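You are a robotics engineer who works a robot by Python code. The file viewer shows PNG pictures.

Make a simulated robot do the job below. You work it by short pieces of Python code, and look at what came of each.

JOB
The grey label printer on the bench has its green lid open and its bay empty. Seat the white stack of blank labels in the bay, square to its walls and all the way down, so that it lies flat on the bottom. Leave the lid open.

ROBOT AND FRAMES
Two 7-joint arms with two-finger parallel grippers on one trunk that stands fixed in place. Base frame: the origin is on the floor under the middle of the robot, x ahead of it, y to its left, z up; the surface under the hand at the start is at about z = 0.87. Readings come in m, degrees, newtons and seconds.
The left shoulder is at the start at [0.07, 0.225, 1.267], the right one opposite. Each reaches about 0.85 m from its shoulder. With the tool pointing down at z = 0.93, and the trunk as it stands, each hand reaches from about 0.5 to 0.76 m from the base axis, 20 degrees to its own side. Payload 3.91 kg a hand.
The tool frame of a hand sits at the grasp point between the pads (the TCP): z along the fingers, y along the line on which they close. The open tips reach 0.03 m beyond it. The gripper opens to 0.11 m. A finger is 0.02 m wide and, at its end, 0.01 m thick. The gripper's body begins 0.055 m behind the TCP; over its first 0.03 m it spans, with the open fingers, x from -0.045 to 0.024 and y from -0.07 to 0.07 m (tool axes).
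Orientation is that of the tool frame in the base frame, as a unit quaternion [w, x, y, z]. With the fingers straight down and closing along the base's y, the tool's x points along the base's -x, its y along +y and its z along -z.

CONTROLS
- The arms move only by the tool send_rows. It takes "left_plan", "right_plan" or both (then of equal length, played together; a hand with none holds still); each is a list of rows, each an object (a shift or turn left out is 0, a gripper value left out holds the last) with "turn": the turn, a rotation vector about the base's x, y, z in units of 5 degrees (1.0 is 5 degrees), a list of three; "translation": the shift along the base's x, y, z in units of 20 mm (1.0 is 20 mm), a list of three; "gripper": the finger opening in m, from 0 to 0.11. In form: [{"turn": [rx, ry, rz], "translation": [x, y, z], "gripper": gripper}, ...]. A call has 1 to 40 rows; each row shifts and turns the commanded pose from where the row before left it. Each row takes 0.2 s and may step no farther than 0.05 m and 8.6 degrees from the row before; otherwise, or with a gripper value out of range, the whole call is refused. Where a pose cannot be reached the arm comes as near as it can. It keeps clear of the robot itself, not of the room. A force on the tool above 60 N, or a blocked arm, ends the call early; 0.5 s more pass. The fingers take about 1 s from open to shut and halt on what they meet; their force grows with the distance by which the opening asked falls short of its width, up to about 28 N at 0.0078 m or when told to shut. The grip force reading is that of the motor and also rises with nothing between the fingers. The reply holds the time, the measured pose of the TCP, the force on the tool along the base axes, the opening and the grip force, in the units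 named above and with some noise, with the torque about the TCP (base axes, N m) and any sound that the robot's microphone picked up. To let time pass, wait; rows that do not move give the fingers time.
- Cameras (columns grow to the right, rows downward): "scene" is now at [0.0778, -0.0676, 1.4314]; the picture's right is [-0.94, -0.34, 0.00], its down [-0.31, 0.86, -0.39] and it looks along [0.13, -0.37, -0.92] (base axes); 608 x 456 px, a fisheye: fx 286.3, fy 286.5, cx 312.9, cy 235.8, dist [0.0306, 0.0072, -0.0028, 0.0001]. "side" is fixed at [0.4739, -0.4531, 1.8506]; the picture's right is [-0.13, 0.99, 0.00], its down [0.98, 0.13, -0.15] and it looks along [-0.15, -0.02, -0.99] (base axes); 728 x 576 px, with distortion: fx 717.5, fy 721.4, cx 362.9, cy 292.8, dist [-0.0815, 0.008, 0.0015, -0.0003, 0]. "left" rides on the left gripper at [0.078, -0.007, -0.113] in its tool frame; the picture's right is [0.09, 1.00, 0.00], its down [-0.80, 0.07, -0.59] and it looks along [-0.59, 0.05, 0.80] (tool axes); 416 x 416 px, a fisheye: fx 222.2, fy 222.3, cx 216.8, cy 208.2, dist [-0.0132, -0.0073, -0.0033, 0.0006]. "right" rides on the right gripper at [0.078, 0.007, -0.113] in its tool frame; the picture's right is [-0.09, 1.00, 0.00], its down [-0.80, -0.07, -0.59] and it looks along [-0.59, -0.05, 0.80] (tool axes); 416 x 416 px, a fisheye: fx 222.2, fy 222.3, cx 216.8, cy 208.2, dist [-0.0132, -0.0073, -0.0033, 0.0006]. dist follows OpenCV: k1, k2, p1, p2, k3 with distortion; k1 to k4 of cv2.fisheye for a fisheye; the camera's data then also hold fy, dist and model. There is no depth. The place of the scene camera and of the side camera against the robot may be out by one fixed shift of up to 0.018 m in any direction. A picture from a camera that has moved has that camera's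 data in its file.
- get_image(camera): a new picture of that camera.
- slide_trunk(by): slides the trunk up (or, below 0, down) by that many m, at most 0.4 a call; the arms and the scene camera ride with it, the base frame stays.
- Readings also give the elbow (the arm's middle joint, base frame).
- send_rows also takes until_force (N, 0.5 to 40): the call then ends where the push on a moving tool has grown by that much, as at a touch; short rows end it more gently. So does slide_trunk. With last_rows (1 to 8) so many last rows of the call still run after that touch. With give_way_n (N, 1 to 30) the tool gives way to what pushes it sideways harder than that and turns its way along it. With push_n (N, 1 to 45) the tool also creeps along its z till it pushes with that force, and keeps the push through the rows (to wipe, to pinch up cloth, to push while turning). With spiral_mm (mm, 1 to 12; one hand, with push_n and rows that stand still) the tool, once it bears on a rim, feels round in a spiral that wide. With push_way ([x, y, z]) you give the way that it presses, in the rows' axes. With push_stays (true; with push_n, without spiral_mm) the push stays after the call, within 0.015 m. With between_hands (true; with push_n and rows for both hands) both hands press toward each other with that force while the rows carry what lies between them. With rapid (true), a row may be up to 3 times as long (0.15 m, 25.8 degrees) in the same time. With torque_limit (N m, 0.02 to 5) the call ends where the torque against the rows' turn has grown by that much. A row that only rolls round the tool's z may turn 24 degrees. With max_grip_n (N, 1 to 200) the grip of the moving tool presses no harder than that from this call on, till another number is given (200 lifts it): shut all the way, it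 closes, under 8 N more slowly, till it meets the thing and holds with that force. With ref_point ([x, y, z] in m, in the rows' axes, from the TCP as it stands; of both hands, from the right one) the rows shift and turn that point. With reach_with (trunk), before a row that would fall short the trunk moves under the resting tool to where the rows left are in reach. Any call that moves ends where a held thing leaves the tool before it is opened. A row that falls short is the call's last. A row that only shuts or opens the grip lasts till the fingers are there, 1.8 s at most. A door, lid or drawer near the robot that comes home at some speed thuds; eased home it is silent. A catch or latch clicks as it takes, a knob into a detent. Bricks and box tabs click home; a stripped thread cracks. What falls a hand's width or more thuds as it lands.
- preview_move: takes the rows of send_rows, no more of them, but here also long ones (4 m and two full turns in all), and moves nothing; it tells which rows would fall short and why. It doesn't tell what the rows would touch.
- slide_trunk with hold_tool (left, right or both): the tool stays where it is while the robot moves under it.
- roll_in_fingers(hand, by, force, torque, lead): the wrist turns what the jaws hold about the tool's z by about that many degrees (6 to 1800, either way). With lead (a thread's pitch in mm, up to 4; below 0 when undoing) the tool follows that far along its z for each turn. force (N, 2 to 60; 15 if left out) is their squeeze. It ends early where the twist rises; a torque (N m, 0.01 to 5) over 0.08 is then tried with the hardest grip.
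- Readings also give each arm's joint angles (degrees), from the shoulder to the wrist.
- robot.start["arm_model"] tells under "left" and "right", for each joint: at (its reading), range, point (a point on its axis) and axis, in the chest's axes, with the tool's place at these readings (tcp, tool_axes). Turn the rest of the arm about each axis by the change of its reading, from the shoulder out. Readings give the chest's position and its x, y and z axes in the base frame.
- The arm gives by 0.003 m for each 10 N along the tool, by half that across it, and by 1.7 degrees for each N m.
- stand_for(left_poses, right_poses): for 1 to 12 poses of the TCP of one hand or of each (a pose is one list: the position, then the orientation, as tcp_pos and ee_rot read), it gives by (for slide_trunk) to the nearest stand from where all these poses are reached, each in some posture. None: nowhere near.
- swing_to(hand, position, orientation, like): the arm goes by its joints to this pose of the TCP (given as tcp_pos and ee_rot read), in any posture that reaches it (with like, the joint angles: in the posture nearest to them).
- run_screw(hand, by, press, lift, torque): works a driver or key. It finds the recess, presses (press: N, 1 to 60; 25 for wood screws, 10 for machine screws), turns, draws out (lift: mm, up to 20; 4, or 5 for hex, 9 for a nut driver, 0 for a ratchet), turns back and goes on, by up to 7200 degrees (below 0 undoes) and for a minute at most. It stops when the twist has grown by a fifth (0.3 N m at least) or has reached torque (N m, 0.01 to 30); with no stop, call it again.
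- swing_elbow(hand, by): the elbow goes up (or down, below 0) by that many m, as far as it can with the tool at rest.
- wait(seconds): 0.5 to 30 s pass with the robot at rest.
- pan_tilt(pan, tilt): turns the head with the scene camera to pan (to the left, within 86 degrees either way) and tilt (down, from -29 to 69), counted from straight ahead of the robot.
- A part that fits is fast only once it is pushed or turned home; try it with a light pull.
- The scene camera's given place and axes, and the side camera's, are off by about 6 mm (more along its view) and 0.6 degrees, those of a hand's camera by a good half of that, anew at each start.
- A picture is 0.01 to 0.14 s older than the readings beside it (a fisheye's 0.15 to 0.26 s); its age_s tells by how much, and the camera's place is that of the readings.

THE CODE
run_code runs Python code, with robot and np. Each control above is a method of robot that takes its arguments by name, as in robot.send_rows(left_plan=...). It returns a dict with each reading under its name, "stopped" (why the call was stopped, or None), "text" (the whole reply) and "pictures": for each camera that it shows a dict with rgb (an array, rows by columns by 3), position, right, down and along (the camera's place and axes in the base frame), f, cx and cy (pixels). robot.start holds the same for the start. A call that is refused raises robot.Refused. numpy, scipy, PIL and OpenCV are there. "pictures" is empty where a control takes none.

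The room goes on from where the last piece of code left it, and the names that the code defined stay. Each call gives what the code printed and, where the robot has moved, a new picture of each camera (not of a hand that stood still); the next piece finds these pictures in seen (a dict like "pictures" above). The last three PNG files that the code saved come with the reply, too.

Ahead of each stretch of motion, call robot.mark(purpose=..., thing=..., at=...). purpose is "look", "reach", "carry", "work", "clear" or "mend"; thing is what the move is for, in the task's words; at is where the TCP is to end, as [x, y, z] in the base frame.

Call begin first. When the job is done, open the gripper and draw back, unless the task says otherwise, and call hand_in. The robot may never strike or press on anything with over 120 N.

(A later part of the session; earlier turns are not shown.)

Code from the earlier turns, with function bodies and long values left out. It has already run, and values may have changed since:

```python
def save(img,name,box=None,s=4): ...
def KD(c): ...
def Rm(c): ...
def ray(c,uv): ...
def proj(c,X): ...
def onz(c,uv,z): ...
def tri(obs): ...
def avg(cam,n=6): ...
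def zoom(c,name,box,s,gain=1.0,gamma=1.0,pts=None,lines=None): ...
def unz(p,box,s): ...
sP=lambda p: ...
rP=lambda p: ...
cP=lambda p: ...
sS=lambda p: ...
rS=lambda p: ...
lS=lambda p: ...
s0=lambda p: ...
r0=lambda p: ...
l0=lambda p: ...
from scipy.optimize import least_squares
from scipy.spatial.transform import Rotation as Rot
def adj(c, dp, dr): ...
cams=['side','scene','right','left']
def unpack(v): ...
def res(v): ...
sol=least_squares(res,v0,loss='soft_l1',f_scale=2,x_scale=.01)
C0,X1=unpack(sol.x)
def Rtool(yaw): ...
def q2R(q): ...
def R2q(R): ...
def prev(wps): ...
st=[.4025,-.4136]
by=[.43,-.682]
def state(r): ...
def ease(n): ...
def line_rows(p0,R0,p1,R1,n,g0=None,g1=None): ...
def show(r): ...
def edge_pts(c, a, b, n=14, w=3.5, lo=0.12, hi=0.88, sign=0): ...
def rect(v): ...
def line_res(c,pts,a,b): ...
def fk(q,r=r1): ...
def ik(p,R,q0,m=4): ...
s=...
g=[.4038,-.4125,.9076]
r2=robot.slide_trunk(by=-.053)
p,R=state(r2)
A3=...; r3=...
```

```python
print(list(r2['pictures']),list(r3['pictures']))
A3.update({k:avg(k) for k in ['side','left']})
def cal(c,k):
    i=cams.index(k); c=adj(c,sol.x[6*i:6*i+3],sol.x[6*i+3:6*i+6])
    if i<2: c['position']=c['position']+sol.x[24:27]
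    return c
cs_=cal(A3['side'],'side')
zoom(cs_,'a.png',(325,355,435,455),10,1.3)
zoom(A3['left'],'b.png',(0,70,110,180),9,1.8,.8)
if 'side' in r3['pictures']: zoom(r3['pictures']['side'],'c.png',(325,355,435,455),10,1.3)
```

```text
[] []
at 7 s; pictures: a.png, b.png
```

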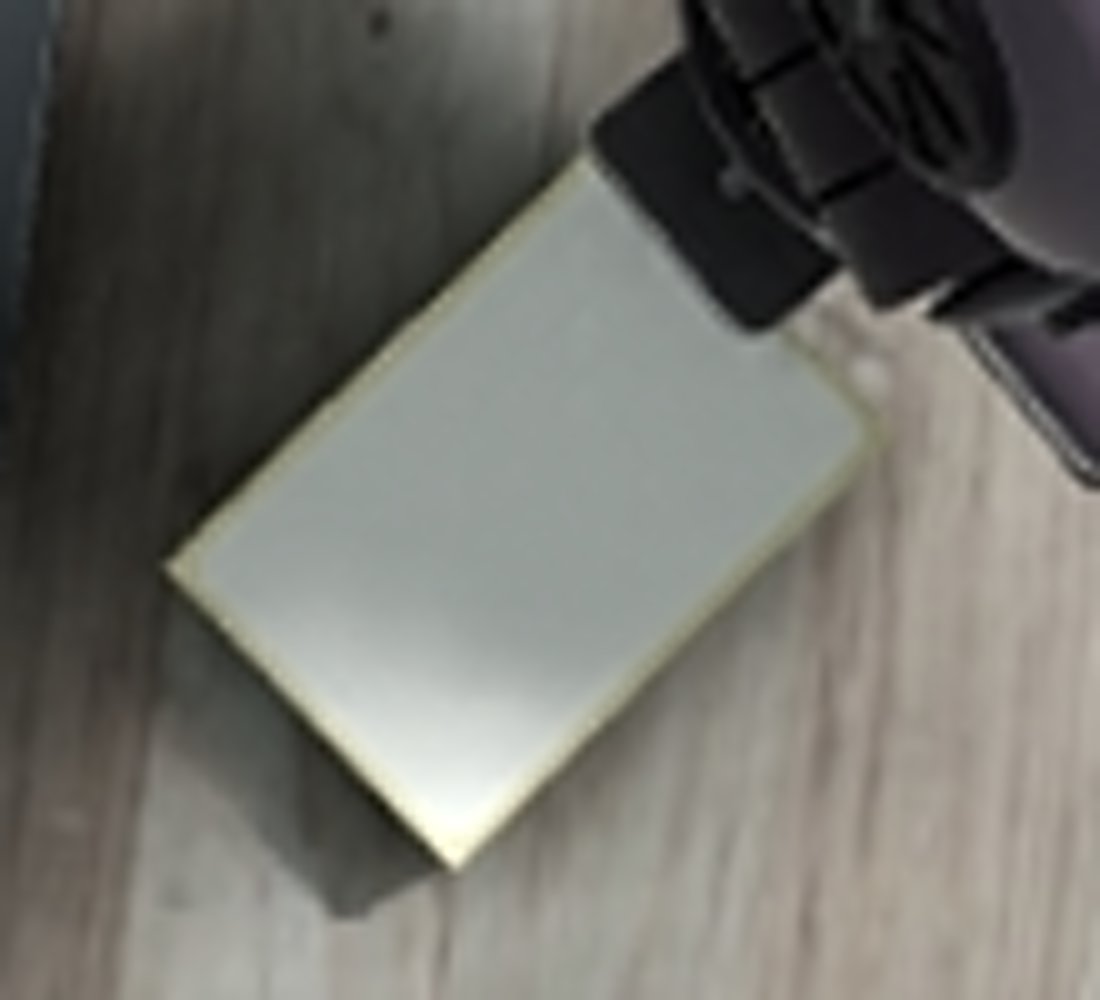

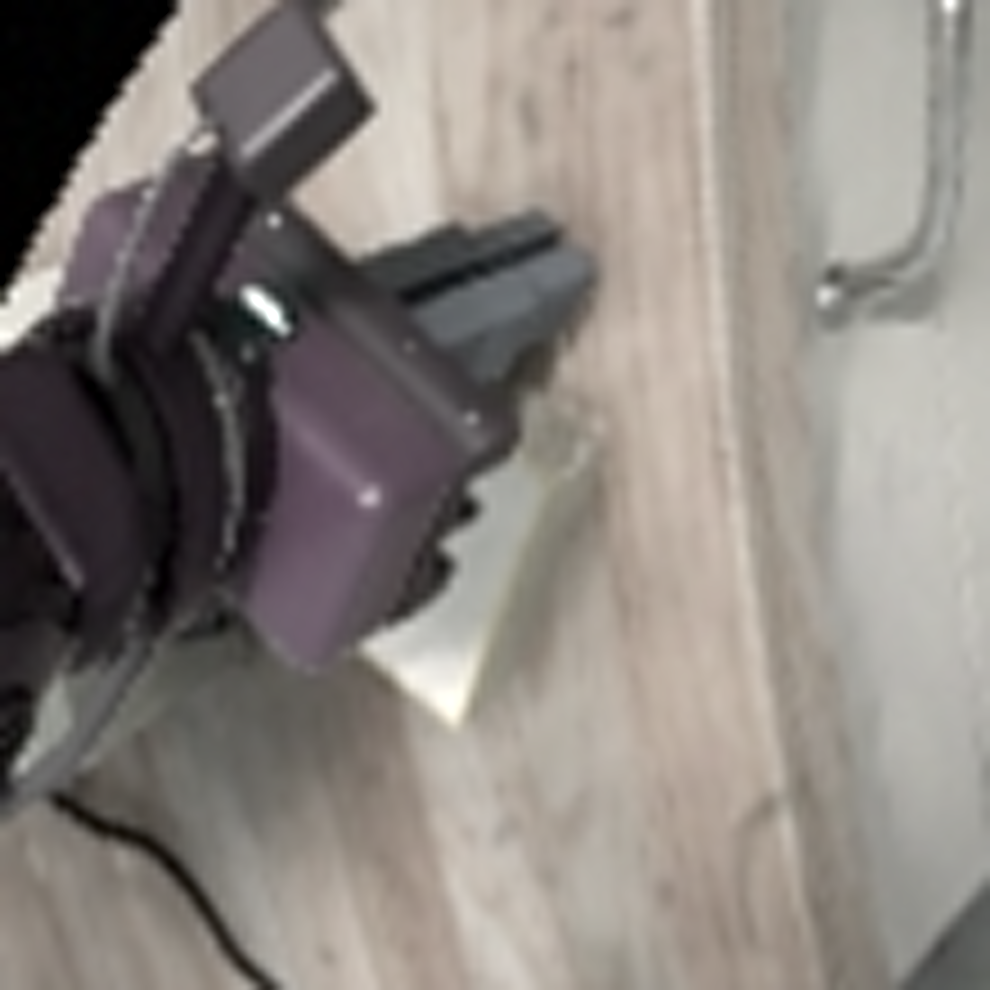

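```python
def fit_rect(c,v0,spec,z=.8955,L=.08,W=.054,w=2.5):
    v=np.array(v0,float)
    for it in range(3):
        Q=rect([v[0],v[1],z,v[2],L,W])
        Es={i:edge_pts(c,Q[i],Q[(i+1)%4],w=w,lo=a,hi=b) for i,(a,b) in spec.items()}
        def rs(v):
            Q=rect([v[0],v[1],z,v[2],L,W]); return np.concatenate([line_res(c,Es[i],Q[i],Q[(i+1)%4]) for i in Es])
        s=least_squares(rs,v,loss='soft_l1',f_scale=.4); v=s.x
    print('fit',v[:2],np.degrees(v[2]),np.std(s.fun)); return v,Es
B,Cc,D=[onz(cs_,unz(p,(325,355),10),.8955) for p in [(885,430),(456,875),(160,568)]]
print(B,Cc,D,(B+D)/2,np.linalg.norm(B-Cc),np.linalg.norm(D-Cc))
m=(B+D)/2; a=np.arctan2(*(Cc-B)[[1,0]])
vn,Es=fit_rect(cs_,[m[0],m[1],a],{1:(.3,.9),2:(.1,.9),3:(.1,.85)})
vo,_=fit_rect(C0['side'],[.4025,-.4136,np.radians(-43.3)],{0:(.75,.95),1:(.1,.9),2:(.1,.8)})
Q=rect([vn[0],vn[1],.8955,vn[2],.08,.054]); Ls=[(Q[i],Q[(i+1)%4]) for i in range(4)]
zoom(cs_,'a.png',(325,355,435,455),8,1.3,lines=Ls)
zoom(A3['right'],'b.png',(150,150,310,260),7,1.5,.8,lines=Ls)
```

```text
[ 0.4522 -0.4088  0.8955] [ 0.5157 -0.4563  0.8955] [ 0.4823 -0.4994  0.8955] [ 0.4673 -0.4541  0.8955] 0.07924668859791607 0.05450573133502938
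fit [ 0.467  -0.4532] -38.130014685172235 0.055329864152557424
fit [ 0.4026 -0.4146] -43.51135147461425 0.06122074716922332
at 7 s; pictures: a.png, b.png
```

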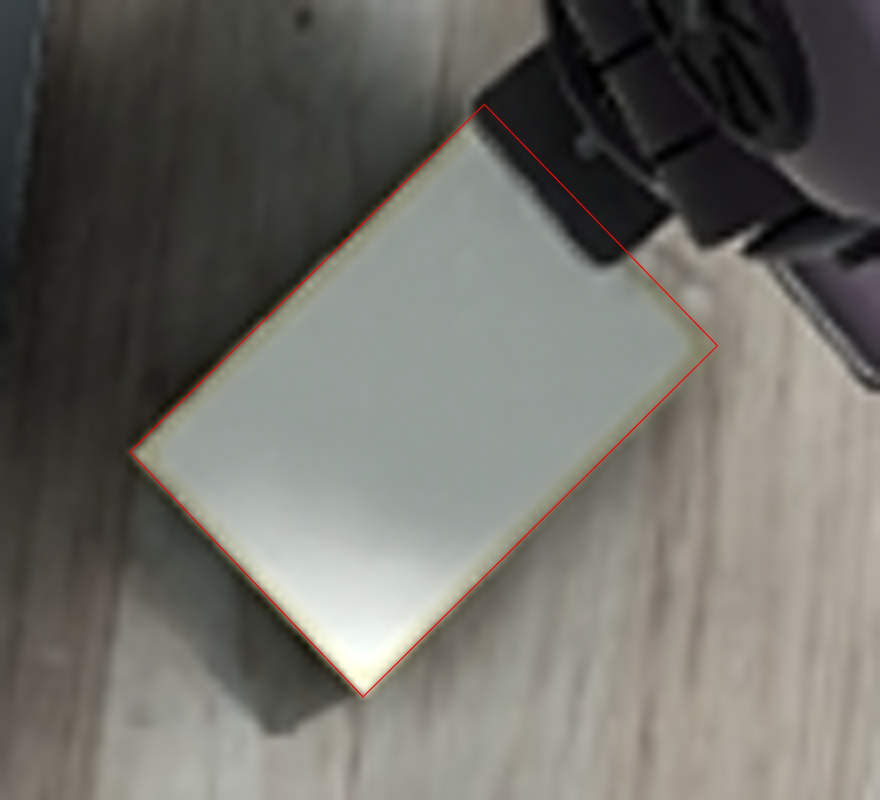

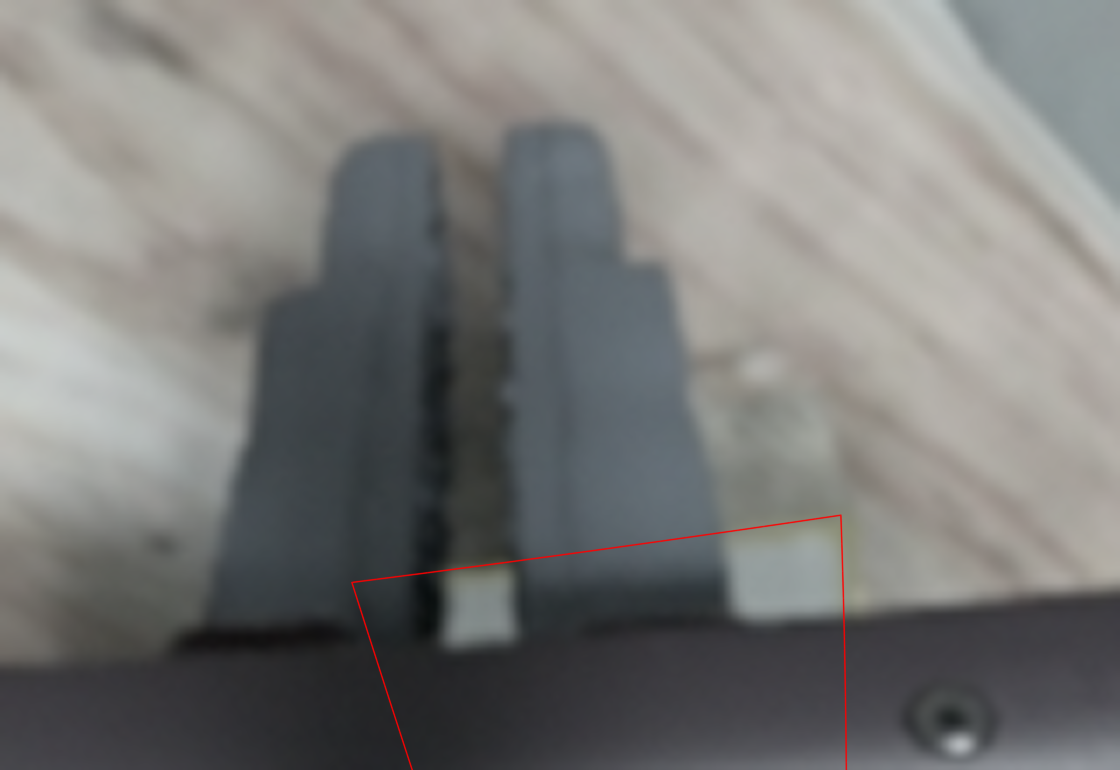

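```python
from scipy.special import comb
def bez(P,t):
    P=np.array(P,float); n=len(P)-1
    return sum(comb(n,i)*((1-t)**(n-i)*t**i)[:,None]*P[i] for i in range(n+1))
def path_rows(P,R0,R1,n,rot=(0,1),g=None):
    t=np.linspace(0,1,400); B=bez(P,t); s=np.r_[0,np.cumsum(np.linalg.norm(np.diff(B,axis=0),axis=1))]; s/=s[-1]
    e=ease(n); W=np.array([np.interp(e,s,B[:,k]) for k in range(3)]).T
    u=np.clip((e-rot[0])/(rot[1]-rot[0]),0,1); rv=np.degrees((R1*R0.inv()).as_rotvec()); rows=[]
    for i in range(n):
        row={'translation':((W[i+1]-W[i])/.02).tolist(),'turn':(rv*(u[i+1]-u[i])/5).tolist()}
        if g is not None: row['gripper']=g
        rows.append(row)
    return rows,W
p,R=state(r3); g=np.array([.468,-.4517,.9076])
rows,W=path_rows([p,p+[0,0,.055],g+[0,0,.055],g],R,Rtool(-38),13,(0,.7),.08)
print(W)
robot.mark(purpose='mend',thing='white stack of blank labels',at=g.tolist())
r4=robot.send_rows(right_plan=rows); show(r4)
A4={'right':avg('right',4)}
v4,Es=fit_rect(A4['right'],[g[0],g[1],np.radians(-38)],{0:(.1,.9),1:(.05,.4),3:(.6,.95)},w=5)
Q=rect([v4[0],v4[1],.8955,v4[2],.08,.054]); Ls=[(Q[i],Q[(i+1)%4]) for i in range(4)]
zoom(A4['right'],'a.png',(90,70,350,270),5,1.2,.9,lines=Ls)
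```

```text
[[ 0.4037 -0.4111  0.9069]
 [ 0.4037 -0.4111  0.9087]
 [ 0.4041 -0.4113  0.9141]
 [ 0.4057 -0.4124  0.9225]
 [ 0.4099 -0.415   0.9326]
 [ 0.4179 -0.4201  0.942 ]
 [ 0.4293 -0.4273  0.9477]
 [ 0.4421 -0.4353  0.9479]
 [ 0.4536 -0.4426  0.9425]
 [ 0.4617 -0.4477  0.9333]
 [ 0.466  -0.4504  0.9232]
 [ 0.4676 -0.4515  0.9148]
 [ 0.468  -0.4517  0.9094]
 [ 0.468  -0.4517  0.9076]]
stopped None
t: 10.4
right_tcp_pos: [0.4681, -0.4533, 0.9066]
right_ee_rot: [0.0, 0.325, 0.946, 0.0]
right_contact_force: [0.4, -0.9, 0.6]
right_wrist_torque: [0.0, 0.03, 0.0]
right_gripper_width: 0.0803
right_finger_force: 0.0
right_joint angles: [-45.7, 126.4, 14.1, 93.2, -51.0, 22.3, 158.4]
right_elbow: [0.2151, -0.4627, 1.3277]
right joints allow a turn about the tool's z of: [20.0, -350.0]
trunk travel left (down, up): [-0.709, 0.231]
chest position: [0.0032, -0.0018, 1.2135]
chest axes: [[1.0, 0.0, -0.0039], [0.0, 1.0, 0.0024], [0.0039, -0.0024, 1.0]]
head pan, tilt: [-70.2, 66.6]
fit [ 0.4704 -0.4509] -37.803547112217935 0.4673389074547001
at 10 s; pictures: scene, right, side, a.png
```

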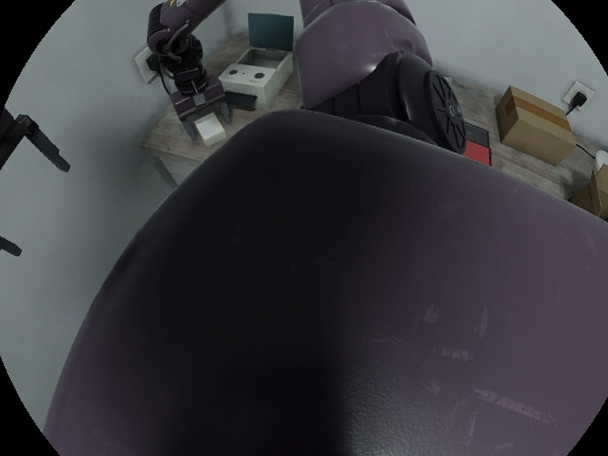

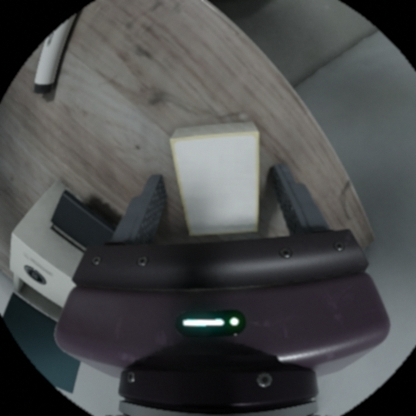

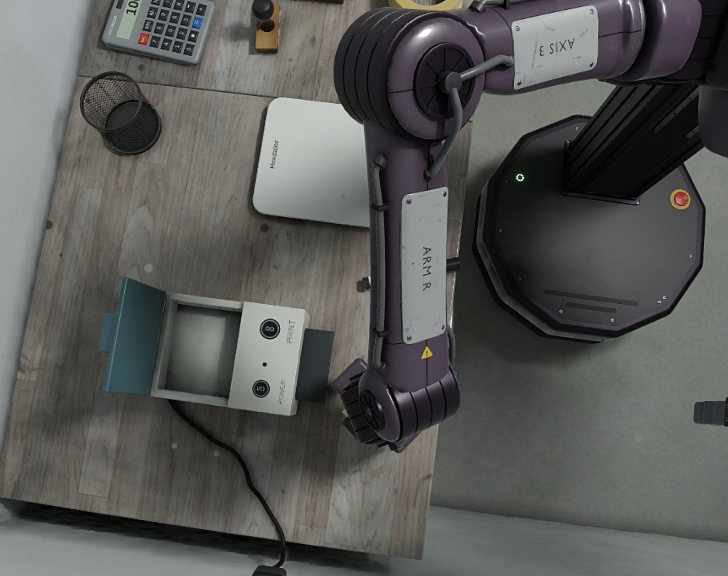

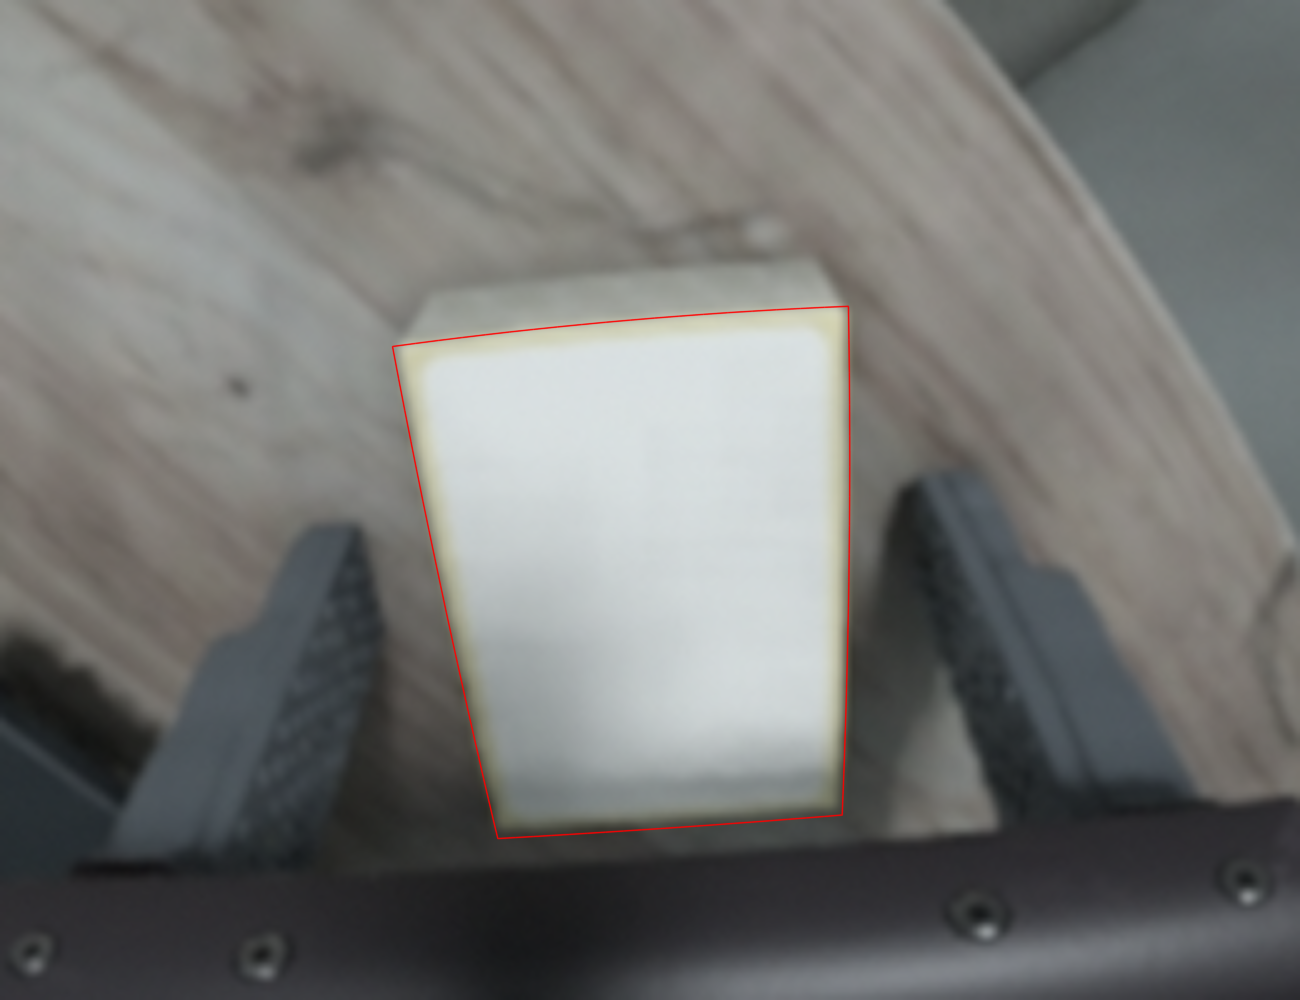

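```python
robot.mark(purpose='reach',thing='white stack of blank labels',at=list(r4['right_tcp_pos']))
r5=robot.send_rows(right_plan=[{'gripper':0.0}],max_grip_n=18); show(r5)
A5={'right':avg('right',4)}
zoom(A5['right'],'a.png',(90,70,350,270),5,1.2,.9)
```

```text
stopped None
t: 11.9
right_tcp_pos: [0.4664, -0.4525, 0.9074]
right_ee_rot: [0.001, 0.324, 0.946, 0.005]
right_contact_force: [-0.5, 0.7, 0.9]
right_mean force: [-0.28, 0.15, 0.39]
right_wrist_torque: [-0.05, -0.01, -0.02]
right_gripper_width: 0.0534
right_finger_force: 16.1
right_joint angles: [-45.3, 125.9, 13.9, 93.3, -51.0, 22.4, 158.0]
right_elbow: [0.2145, -0.4643, 1.3255]
right joints allow a turn about the tool's z of: [20.0, -350.0]
trunk travel left (down, up): [-0.709, 0.231]
chest position: [0.0031, -0.0017, 1.2135]
chest axes: [[1.0, 0.0, -0.0039], [0.0, 1.0, 0.0023], [0.0039, -0.0023, 1.0]]
head pan, tilt: [-70.2, 66.6]
at 12 s; pictures: scene, right, side, a.png
```

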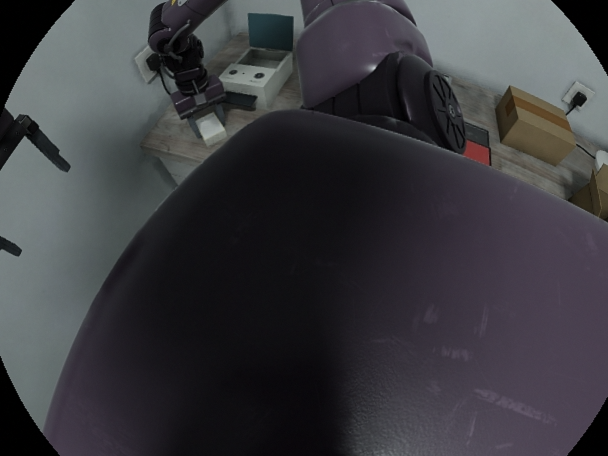

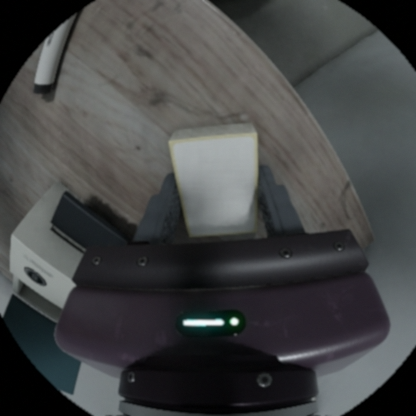

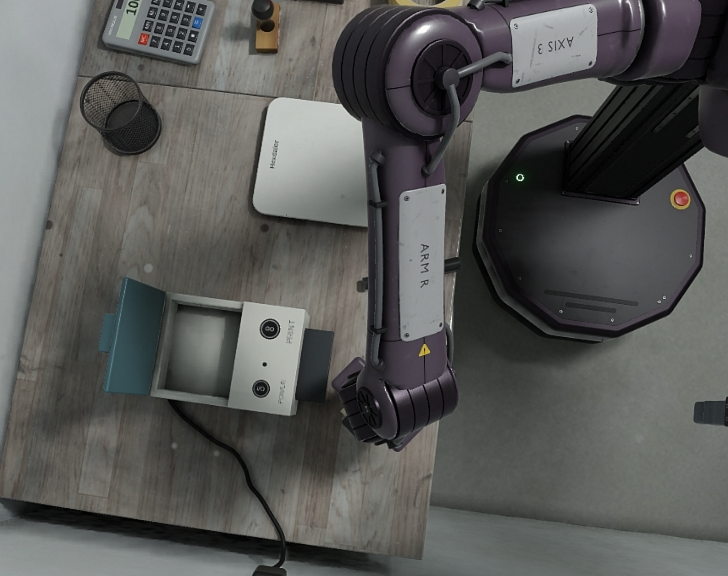

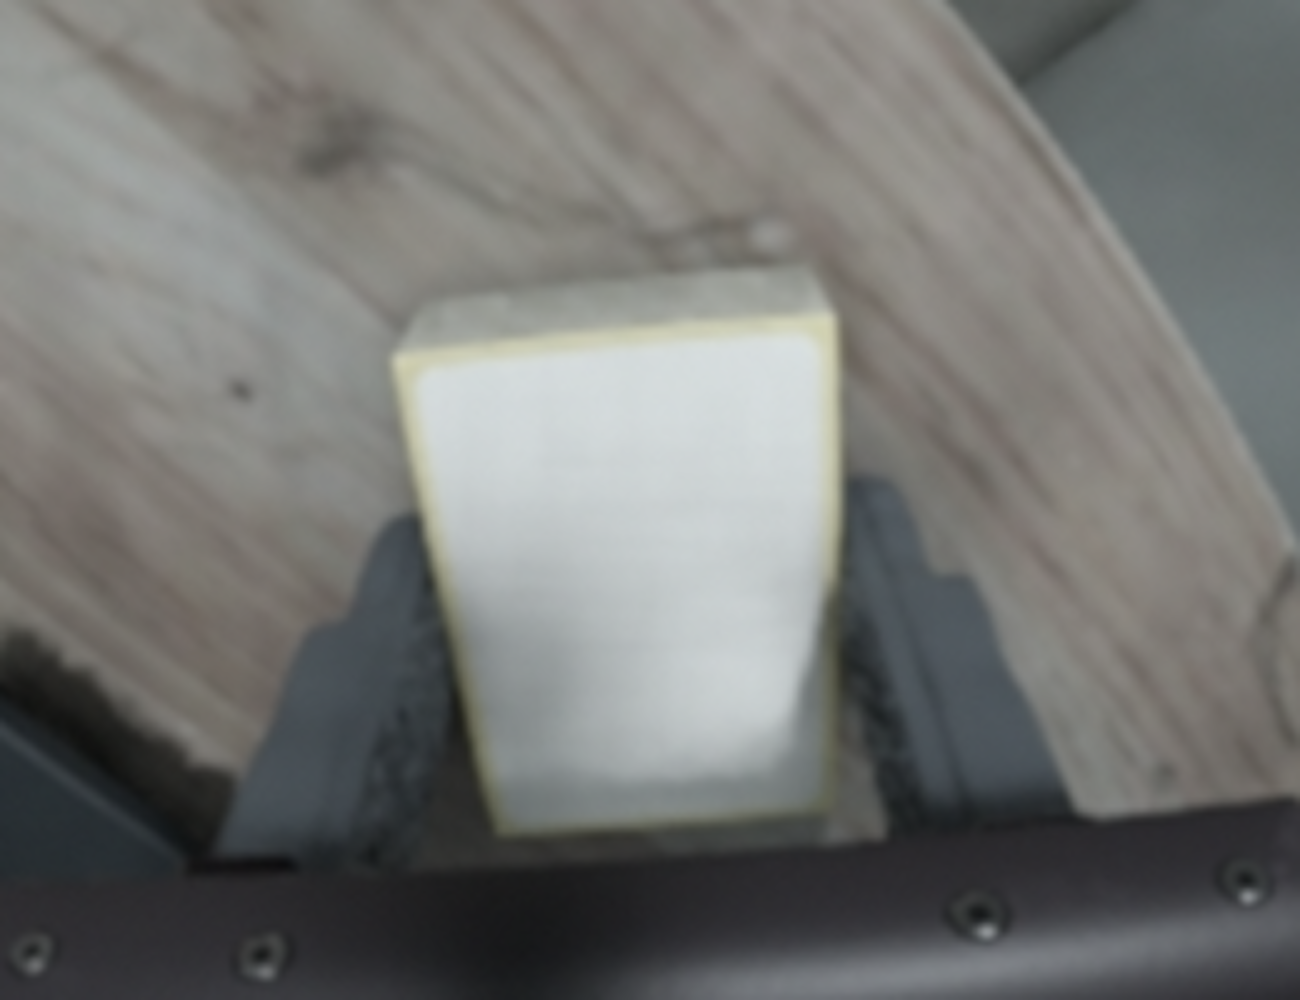

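```python
def box_top(v,L=.08,W=.054):
    # v: centre of the top and rotation vector, base frame
    Rr=Rot.from_rotvec(v[3:6]); return [v[:3]+Rr.apply([a*L/2,b*W/2,0]) for a,b in[(-1,-1),(-1,1),(1,1),(1,-1)]]
def fit6(c,v0,w=2.5):
    v=np.array(v0,float)
    for it in range(3):
        Q=box_top(v); Es=[edge_pts(c,Q[i],Q[(i+1)%4],w=w) for i in range(4)]
        def rs(v):
            Q=box_top(v); return np.concatenate([line_res(c,Es[i],Q[i],Q[(i+1)%4]) for i in range(4)])
        s=least_squares(rs,v,loss='soft_l1',f_scale=.4,x_scale=[.001]*3+[.01]*3); v=s.x
    return v,Es,np.std(s.fun)
p5,R5=state(r5)
v5,Es,e=fit6(A5['right'],[.469,-.452,.895,0,0,np.radians(-38)])
print(v5[:3],Rot.from_rotvec(v5[3:]).as_euler('ZYX',degrees=True),e,'in tool',R5.inv().apply(v5[:3]-p5))
h=np.array([.431,-.677,1.005])
rows,W=path_rows([p5,p5+[0,0,.17],p5+[-.005,-.03,.13],h+[0,.01,.045],h],R5,Rtool(-90),20,(.2,.92))
print(W)
print(robot.preview_move(right_plan=rows+line_rows(h,Rtool(-90),[.431,-.68,.946],Rtool(-90),5))['text'])
```

```text
[ 0.4688 -0.455   0.8918] [-37.8333   0.2117  -0.5173] 0.26361218367365274 in tool [-0.0034 -0.0007  0.0156]
[[ 0.4664 -0.4525  0.9074]
 [ 0.4664 -0.4525  0.9095]
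 [ 0.4664 -0.4525  0.9156]
 [ 0.4664 -0.4527  0.9258]
 [ 0.4663 -0.4531  0.9396]
 [ 0.4661 -0.4541  0.9567]
 [ 0.4657 -0.4565  0.9766]
 [ 0.4648 -0.462   0.9984]
 [ 0.4628 -0.4743  1.0193]
 [ 0.4594 -0.4953  1.0333]
 [ 0.4552 -0.5205  1.0394]
 [ 0.451  -0.5465  1.0409]
 [ 0.4469 -0.5718  1.04  ]
 [ 0.4431 -0.5959  1.0377]
 [ 0.4396 -0.6179  1.0343]
 [ 0.4366 -0.6373  1.03  ]
 [ 0.4341 -0.6534  1.0248]
 [ 0.4323 -0.6657  1.0188]
 [ 0.4313 -0.6733  1.0123]
 [ 0.431  -0.6764  1.007 ]
 [ 0.431  -0.677   1.005 ]]
every row is in reach
at 12 s; pictures: scene, side
```

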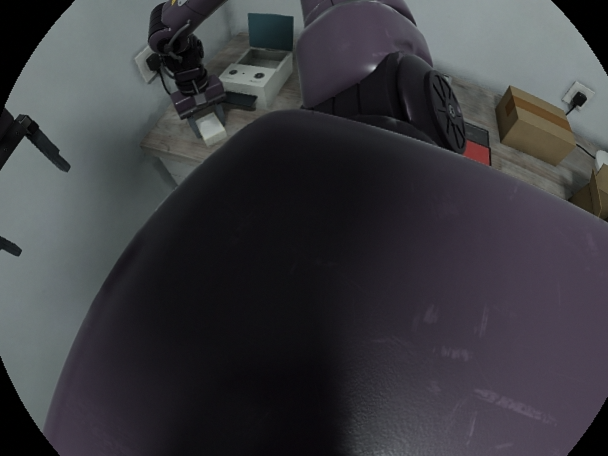

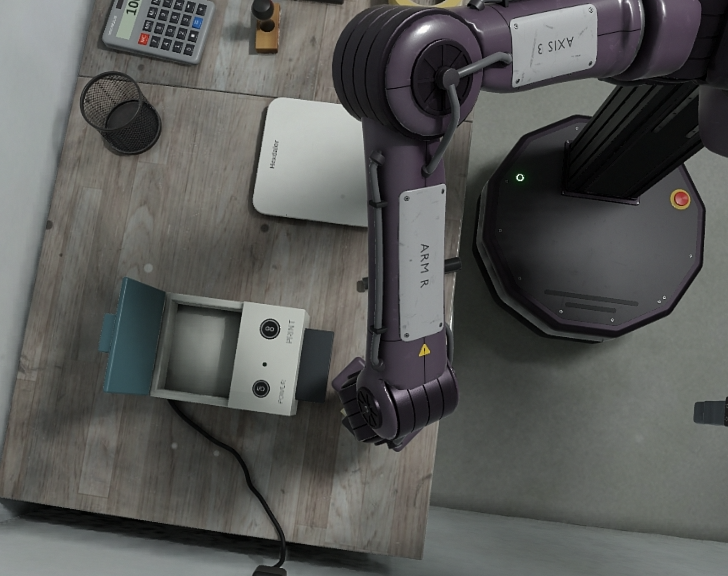

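```python
robot.mark(purpose='carry',thing='white stack of blank labels',at=h.tolist())
r6=robot.send_rows(right_plan=rows+[{}]); show(r6)
A6={k:avg(k,5) for k in ['right','scene','side','left']}
zoom(A6['right'],'a.png',(90,30,350,260),5,1.2,.9)
zoom(A6['scene'],'b.png',(200,0,320,120),9,1.5,.9)
```

```text
stopped None
t: 17.0
right_tcp_pos: [0.4333, -0.6782, 1.0059]
right_ee_rot: [0.0, 0.707, 0.707, -0.003]
right_contact_force: [0.0, -0.1, -1.7]
right_wrist_torque: [0.03, 0.0, -0.01]
right_gripper_width: 0.0534
right_finger_force: 16.2
right_joint angles: [-45.3, 123.8, 5.1, 52.4, -66.4, 44.8, 168.0]
right_elbow: [0.2031, -0.4747, 1.3224]
right joints allow a turn about the tool's z of: [20.0, -360.0]
trunk travel left (down, up): [-0.709, 0.231]
chest position: [0.0044, -0.003, 1.2136]
chest axes: [[1.0, 0.0, -0.0039], [0.0, 1.0, 0.0032], [0.0039, -0.0032, 1.0]]
head pan, tilt: [-70.2, 66.6]
at 17 s; pictures: scene, right, side, a.png, b.png
```

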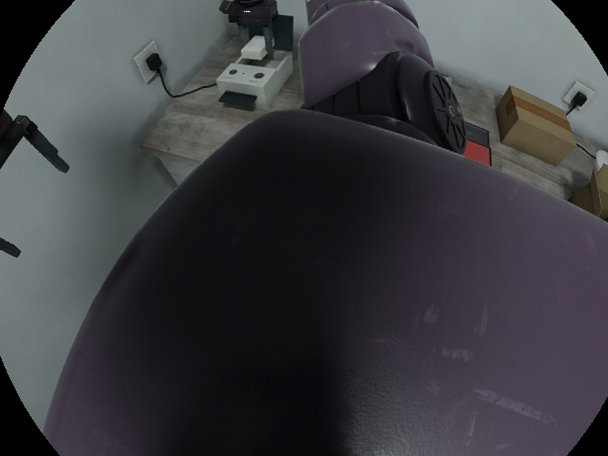

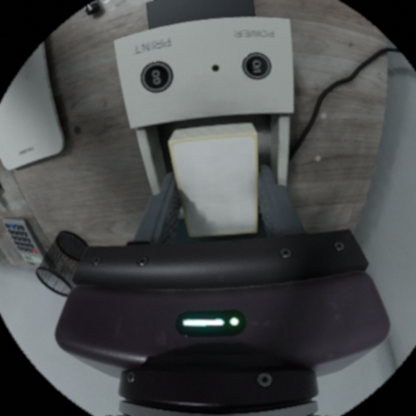

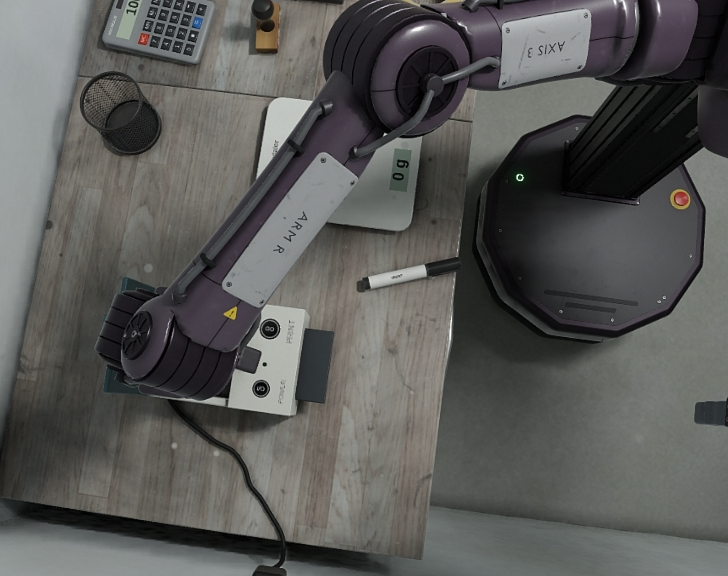

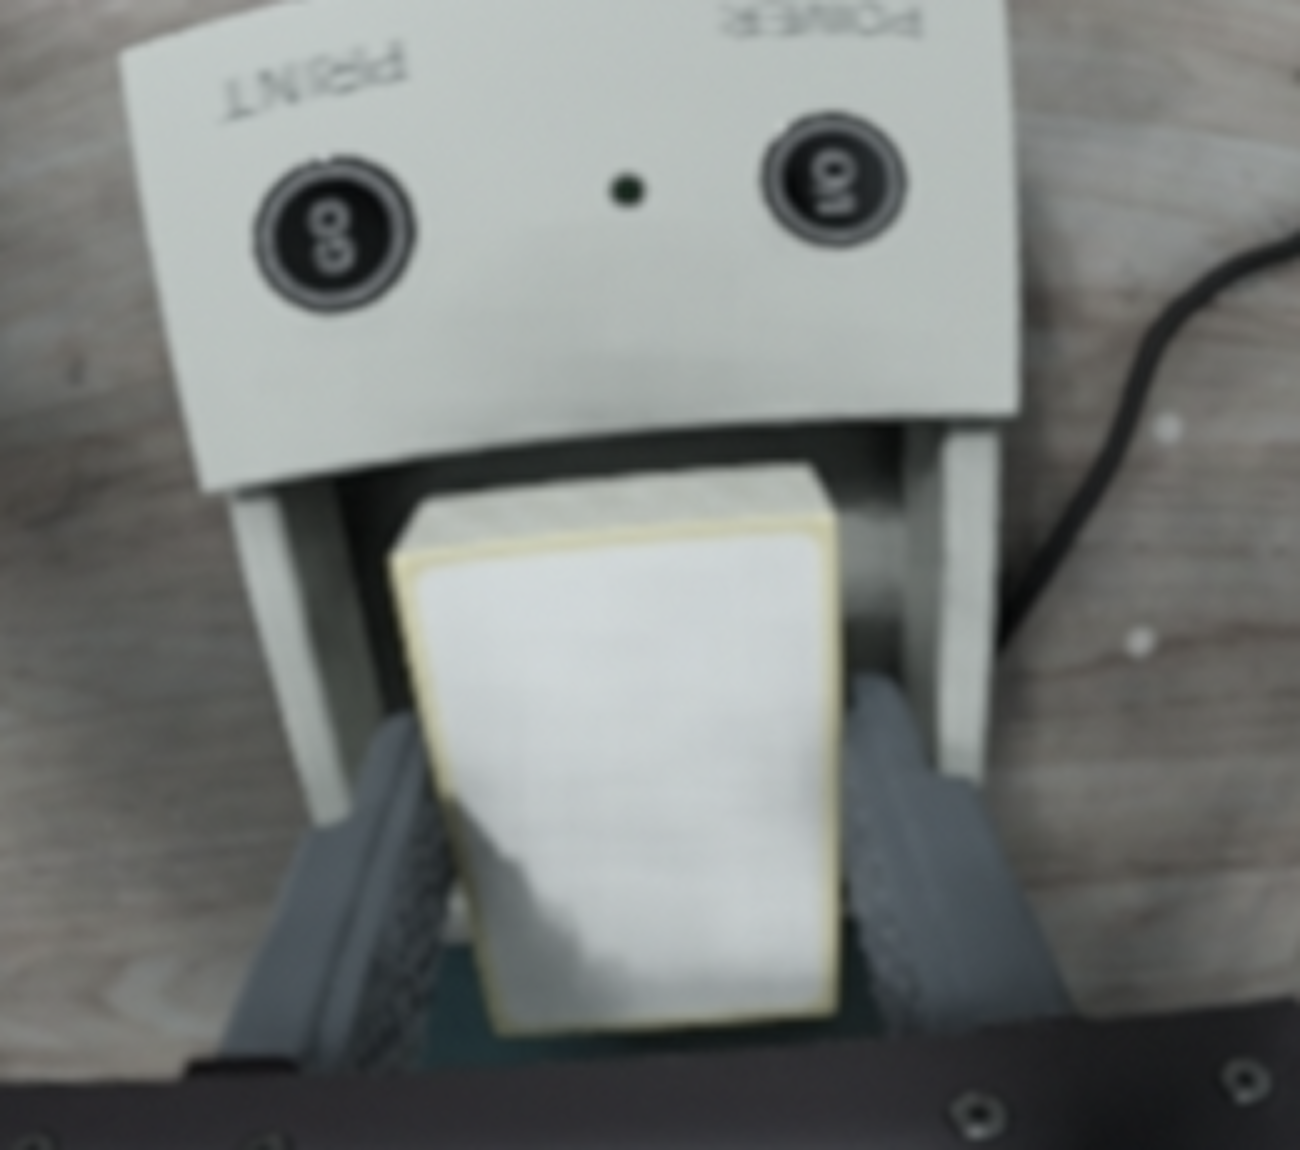

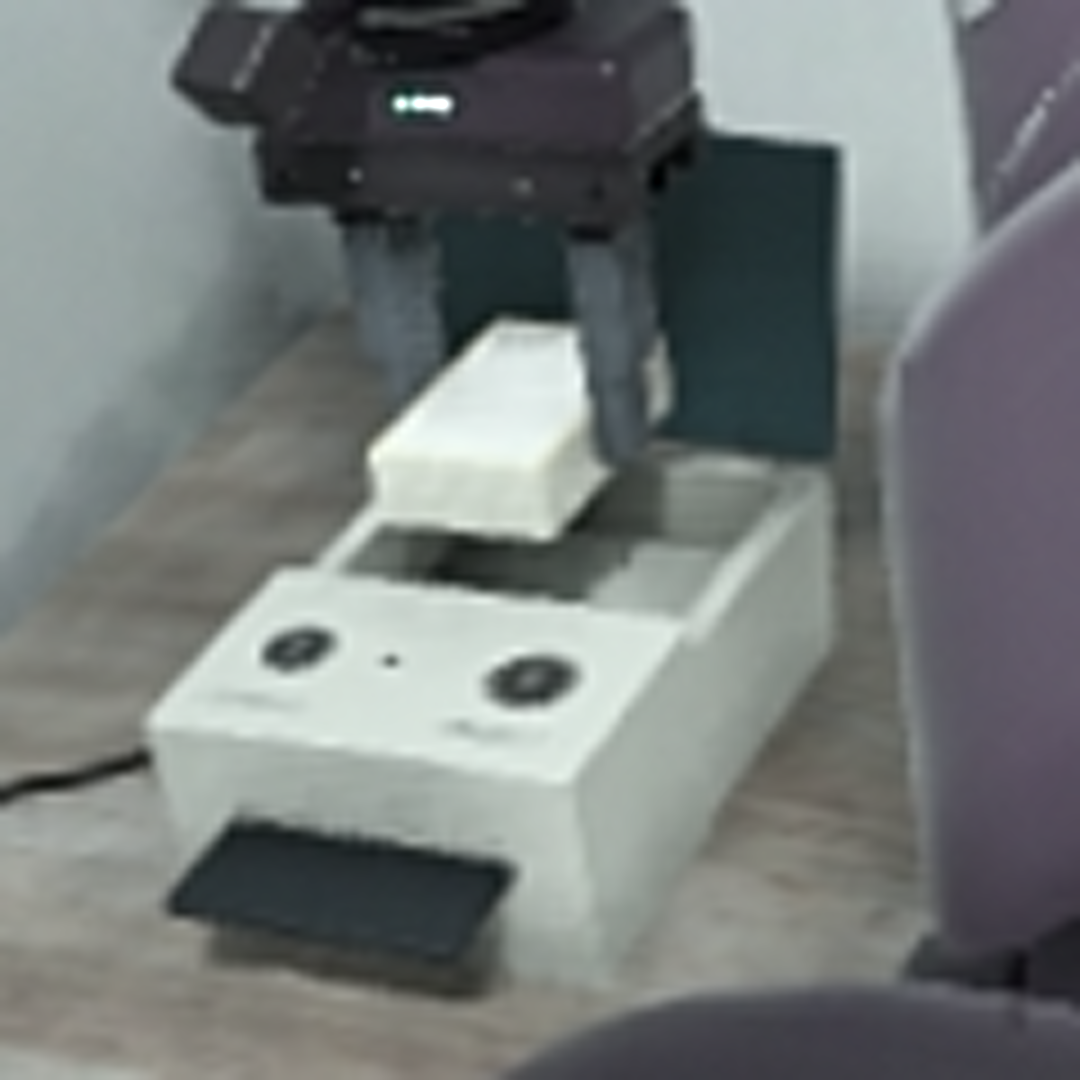

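```python
c=A6['right']; p6,R6=state(r6)
def fit6g(c,v0,L,W,w=2.5,n=14):
    v=np.array(v0,float)
    for it in range(3):
        Q=box_top(v,L,W); Es=[edge_pts(c,Q[i],Q[(i+1)%4],w=w,n=n) for i in range(4)]
        def rs(v):
            Q=box_top(v,L,W); return np.concatenate([line_res(c,Es[i],Q[i],Q[(i+1)%4]) for i in range(4)])
        s=least_squares(rs,v,loss='soft_l1',f_scale=.4,x_scale=[.001]*3+[.01]*3); v=s.x
    return v,Es,np.std(s.fun)
# deck and bay sizes from the unhidden side picture
sc=cal(A4.get('side',A3['side']),'side')
def ys(a,b,z,**k):
    P=onz(sc,edge_pts(sc,np.r_[a,z],np.r_[b,z],**k),z); return P
for nm,a,b,z in [('deck front',[.37,-.558],[.49,-.558],.95),('deck back',[.38,-.636],[.48,-.636],.95),('deck -x',[.364,-.56],[.364,-.635],.95),('deck +x',[.4945,-.56],[.4945,-.635],.95),('back in',[.38,-.7285],[.48,-.7285],.942),('back out',[.38,-.736],[.48,-.736],.942),('-x in',[.373,-.64],[.373,-.72],.942),('+x in',[.487,-.64],[.487,-.72],.942)]:
    P=ys(a,b,z,w=2.0); print(nm,np.median(P,0),P[:3].mean(0),P[-3:].mean(0))
cor=[(114.3,40),(291,19),(293.5,112.3),(130,128)]
def rs(v): return (proj(c,box_top(v,.078,.130))-np.array(cor)).ravel()
vd=least_squares(rs,[.43,-.597,.95,0,0,-np.pi/2]).x
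vd,Ed,e=fit6g(c,vd,.078,.130); print('deck',vd[:3],Rot.from_rotvec(vd[3:]).as_euler('ZYX',degrees=True),e)
vs0=np.r_[p6+R6.apply(R5.inv().apply(v5[:3]-p5)),(R6*R5.inv()*Rot.from_rotvec(v5[3:])).as_rotvec()]
vs,Es,e=fit6g(c,vs0,.08,.054); print('stack',vs[:3],Rot.from_rotvec(vs[3:]).as_euler('ZYX',degrees=True),e,R6.inv().apply(vs[:3]-p6))
Qd=box_top(vd,.078,.13); Qs=box_top(vs); print(np.array(Qd),np.array(Qs))
Qb=[q-[0,0,.025] for q in Qs]
Ls=[(Q[i],Q[(i+1)%4]) for Q in(Qd,Qs) for i in range(4)]+[(Qb[0],Qb[1])]
zoom(c,'a.png',(90,10,350,260),5,1.2,.9,lines=Ls)
zoom(sc,'b.png',(140,280,320,430),7,1.3)
print('lid foot',onz(c,unz((457,944),(90,30),5),.942))
```

```text
deck front [ 0.43   -0.5561  0.95  ] [ 0.3914 -0.5571  0.95  ] [ 0.4686 -0.5571  0.95  ]
deck back [ 0.43   -0.6363  0.95  ] [ 0.3978 -0.6364  0.95  ] [ 0.4622 -0.636   0.95  ]
deck -x [ 0.3638 -0.5975  0.95  ] [ 0.3636 -0.5734  0.95  ] [ 0.3638 -0.6216  0.95  ]
deck +x [ 0.495  -0.5975  0.95  ] [ 0.4951 -0.5734  0.95  ] [ 0.4951 -0.6216  0.95  ]
back in [ 0.43   -0.7288  0.942 ] [ 0.3978 -0.7285  0.942 ] [ 0.4621 -0.7291  0.942 ]
back out [ 0.43   -0.7357  0.942 ] [ 0.3979 -0.7358  0.942 ] [ 0.4622 -0.7357  0.942 ]
-x in [ 0.3734 -0.68    0.942 ] [ 0.3729 -0.6543  0.942 ] [ 0.3737 -0.7057  0.942 ]
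+x in [ 0.4852 -0.68    0.942 ] [ 0.485  -0.6543  0.942 ] [ 0.4854 -0.7058  0.942 ]
deck [ 0.4307 -0.5971  0.95  ] [-89.4783  -0.5036  -0.6881] 0.34136771103696195
stack [ 0.4332 -0.6801  0.9912] [-89.675    2.1687  -0.2059] 0.49700188966072534 [-0.0018 -0.      0.0147]
[[ 0.3653 -0.5587  0.9505]
 [ 0.4953 -0.5575  0.9489]
 [ 0.496  -0.6355  0.9496]
 [ 0.366  -0.6367  0.9511]] [[ 0.406  -0.6403  0.9928]
 [ 0.46   -0.64    0.9926]
 [ 0.4604 -0.7199  0.9896]
 [ 0.4064 -0.7202  0.9898]]
lid foot [ 0.3897 -0.7388  0.942 ]
at 17 s; pictures: a.png, b.png
```

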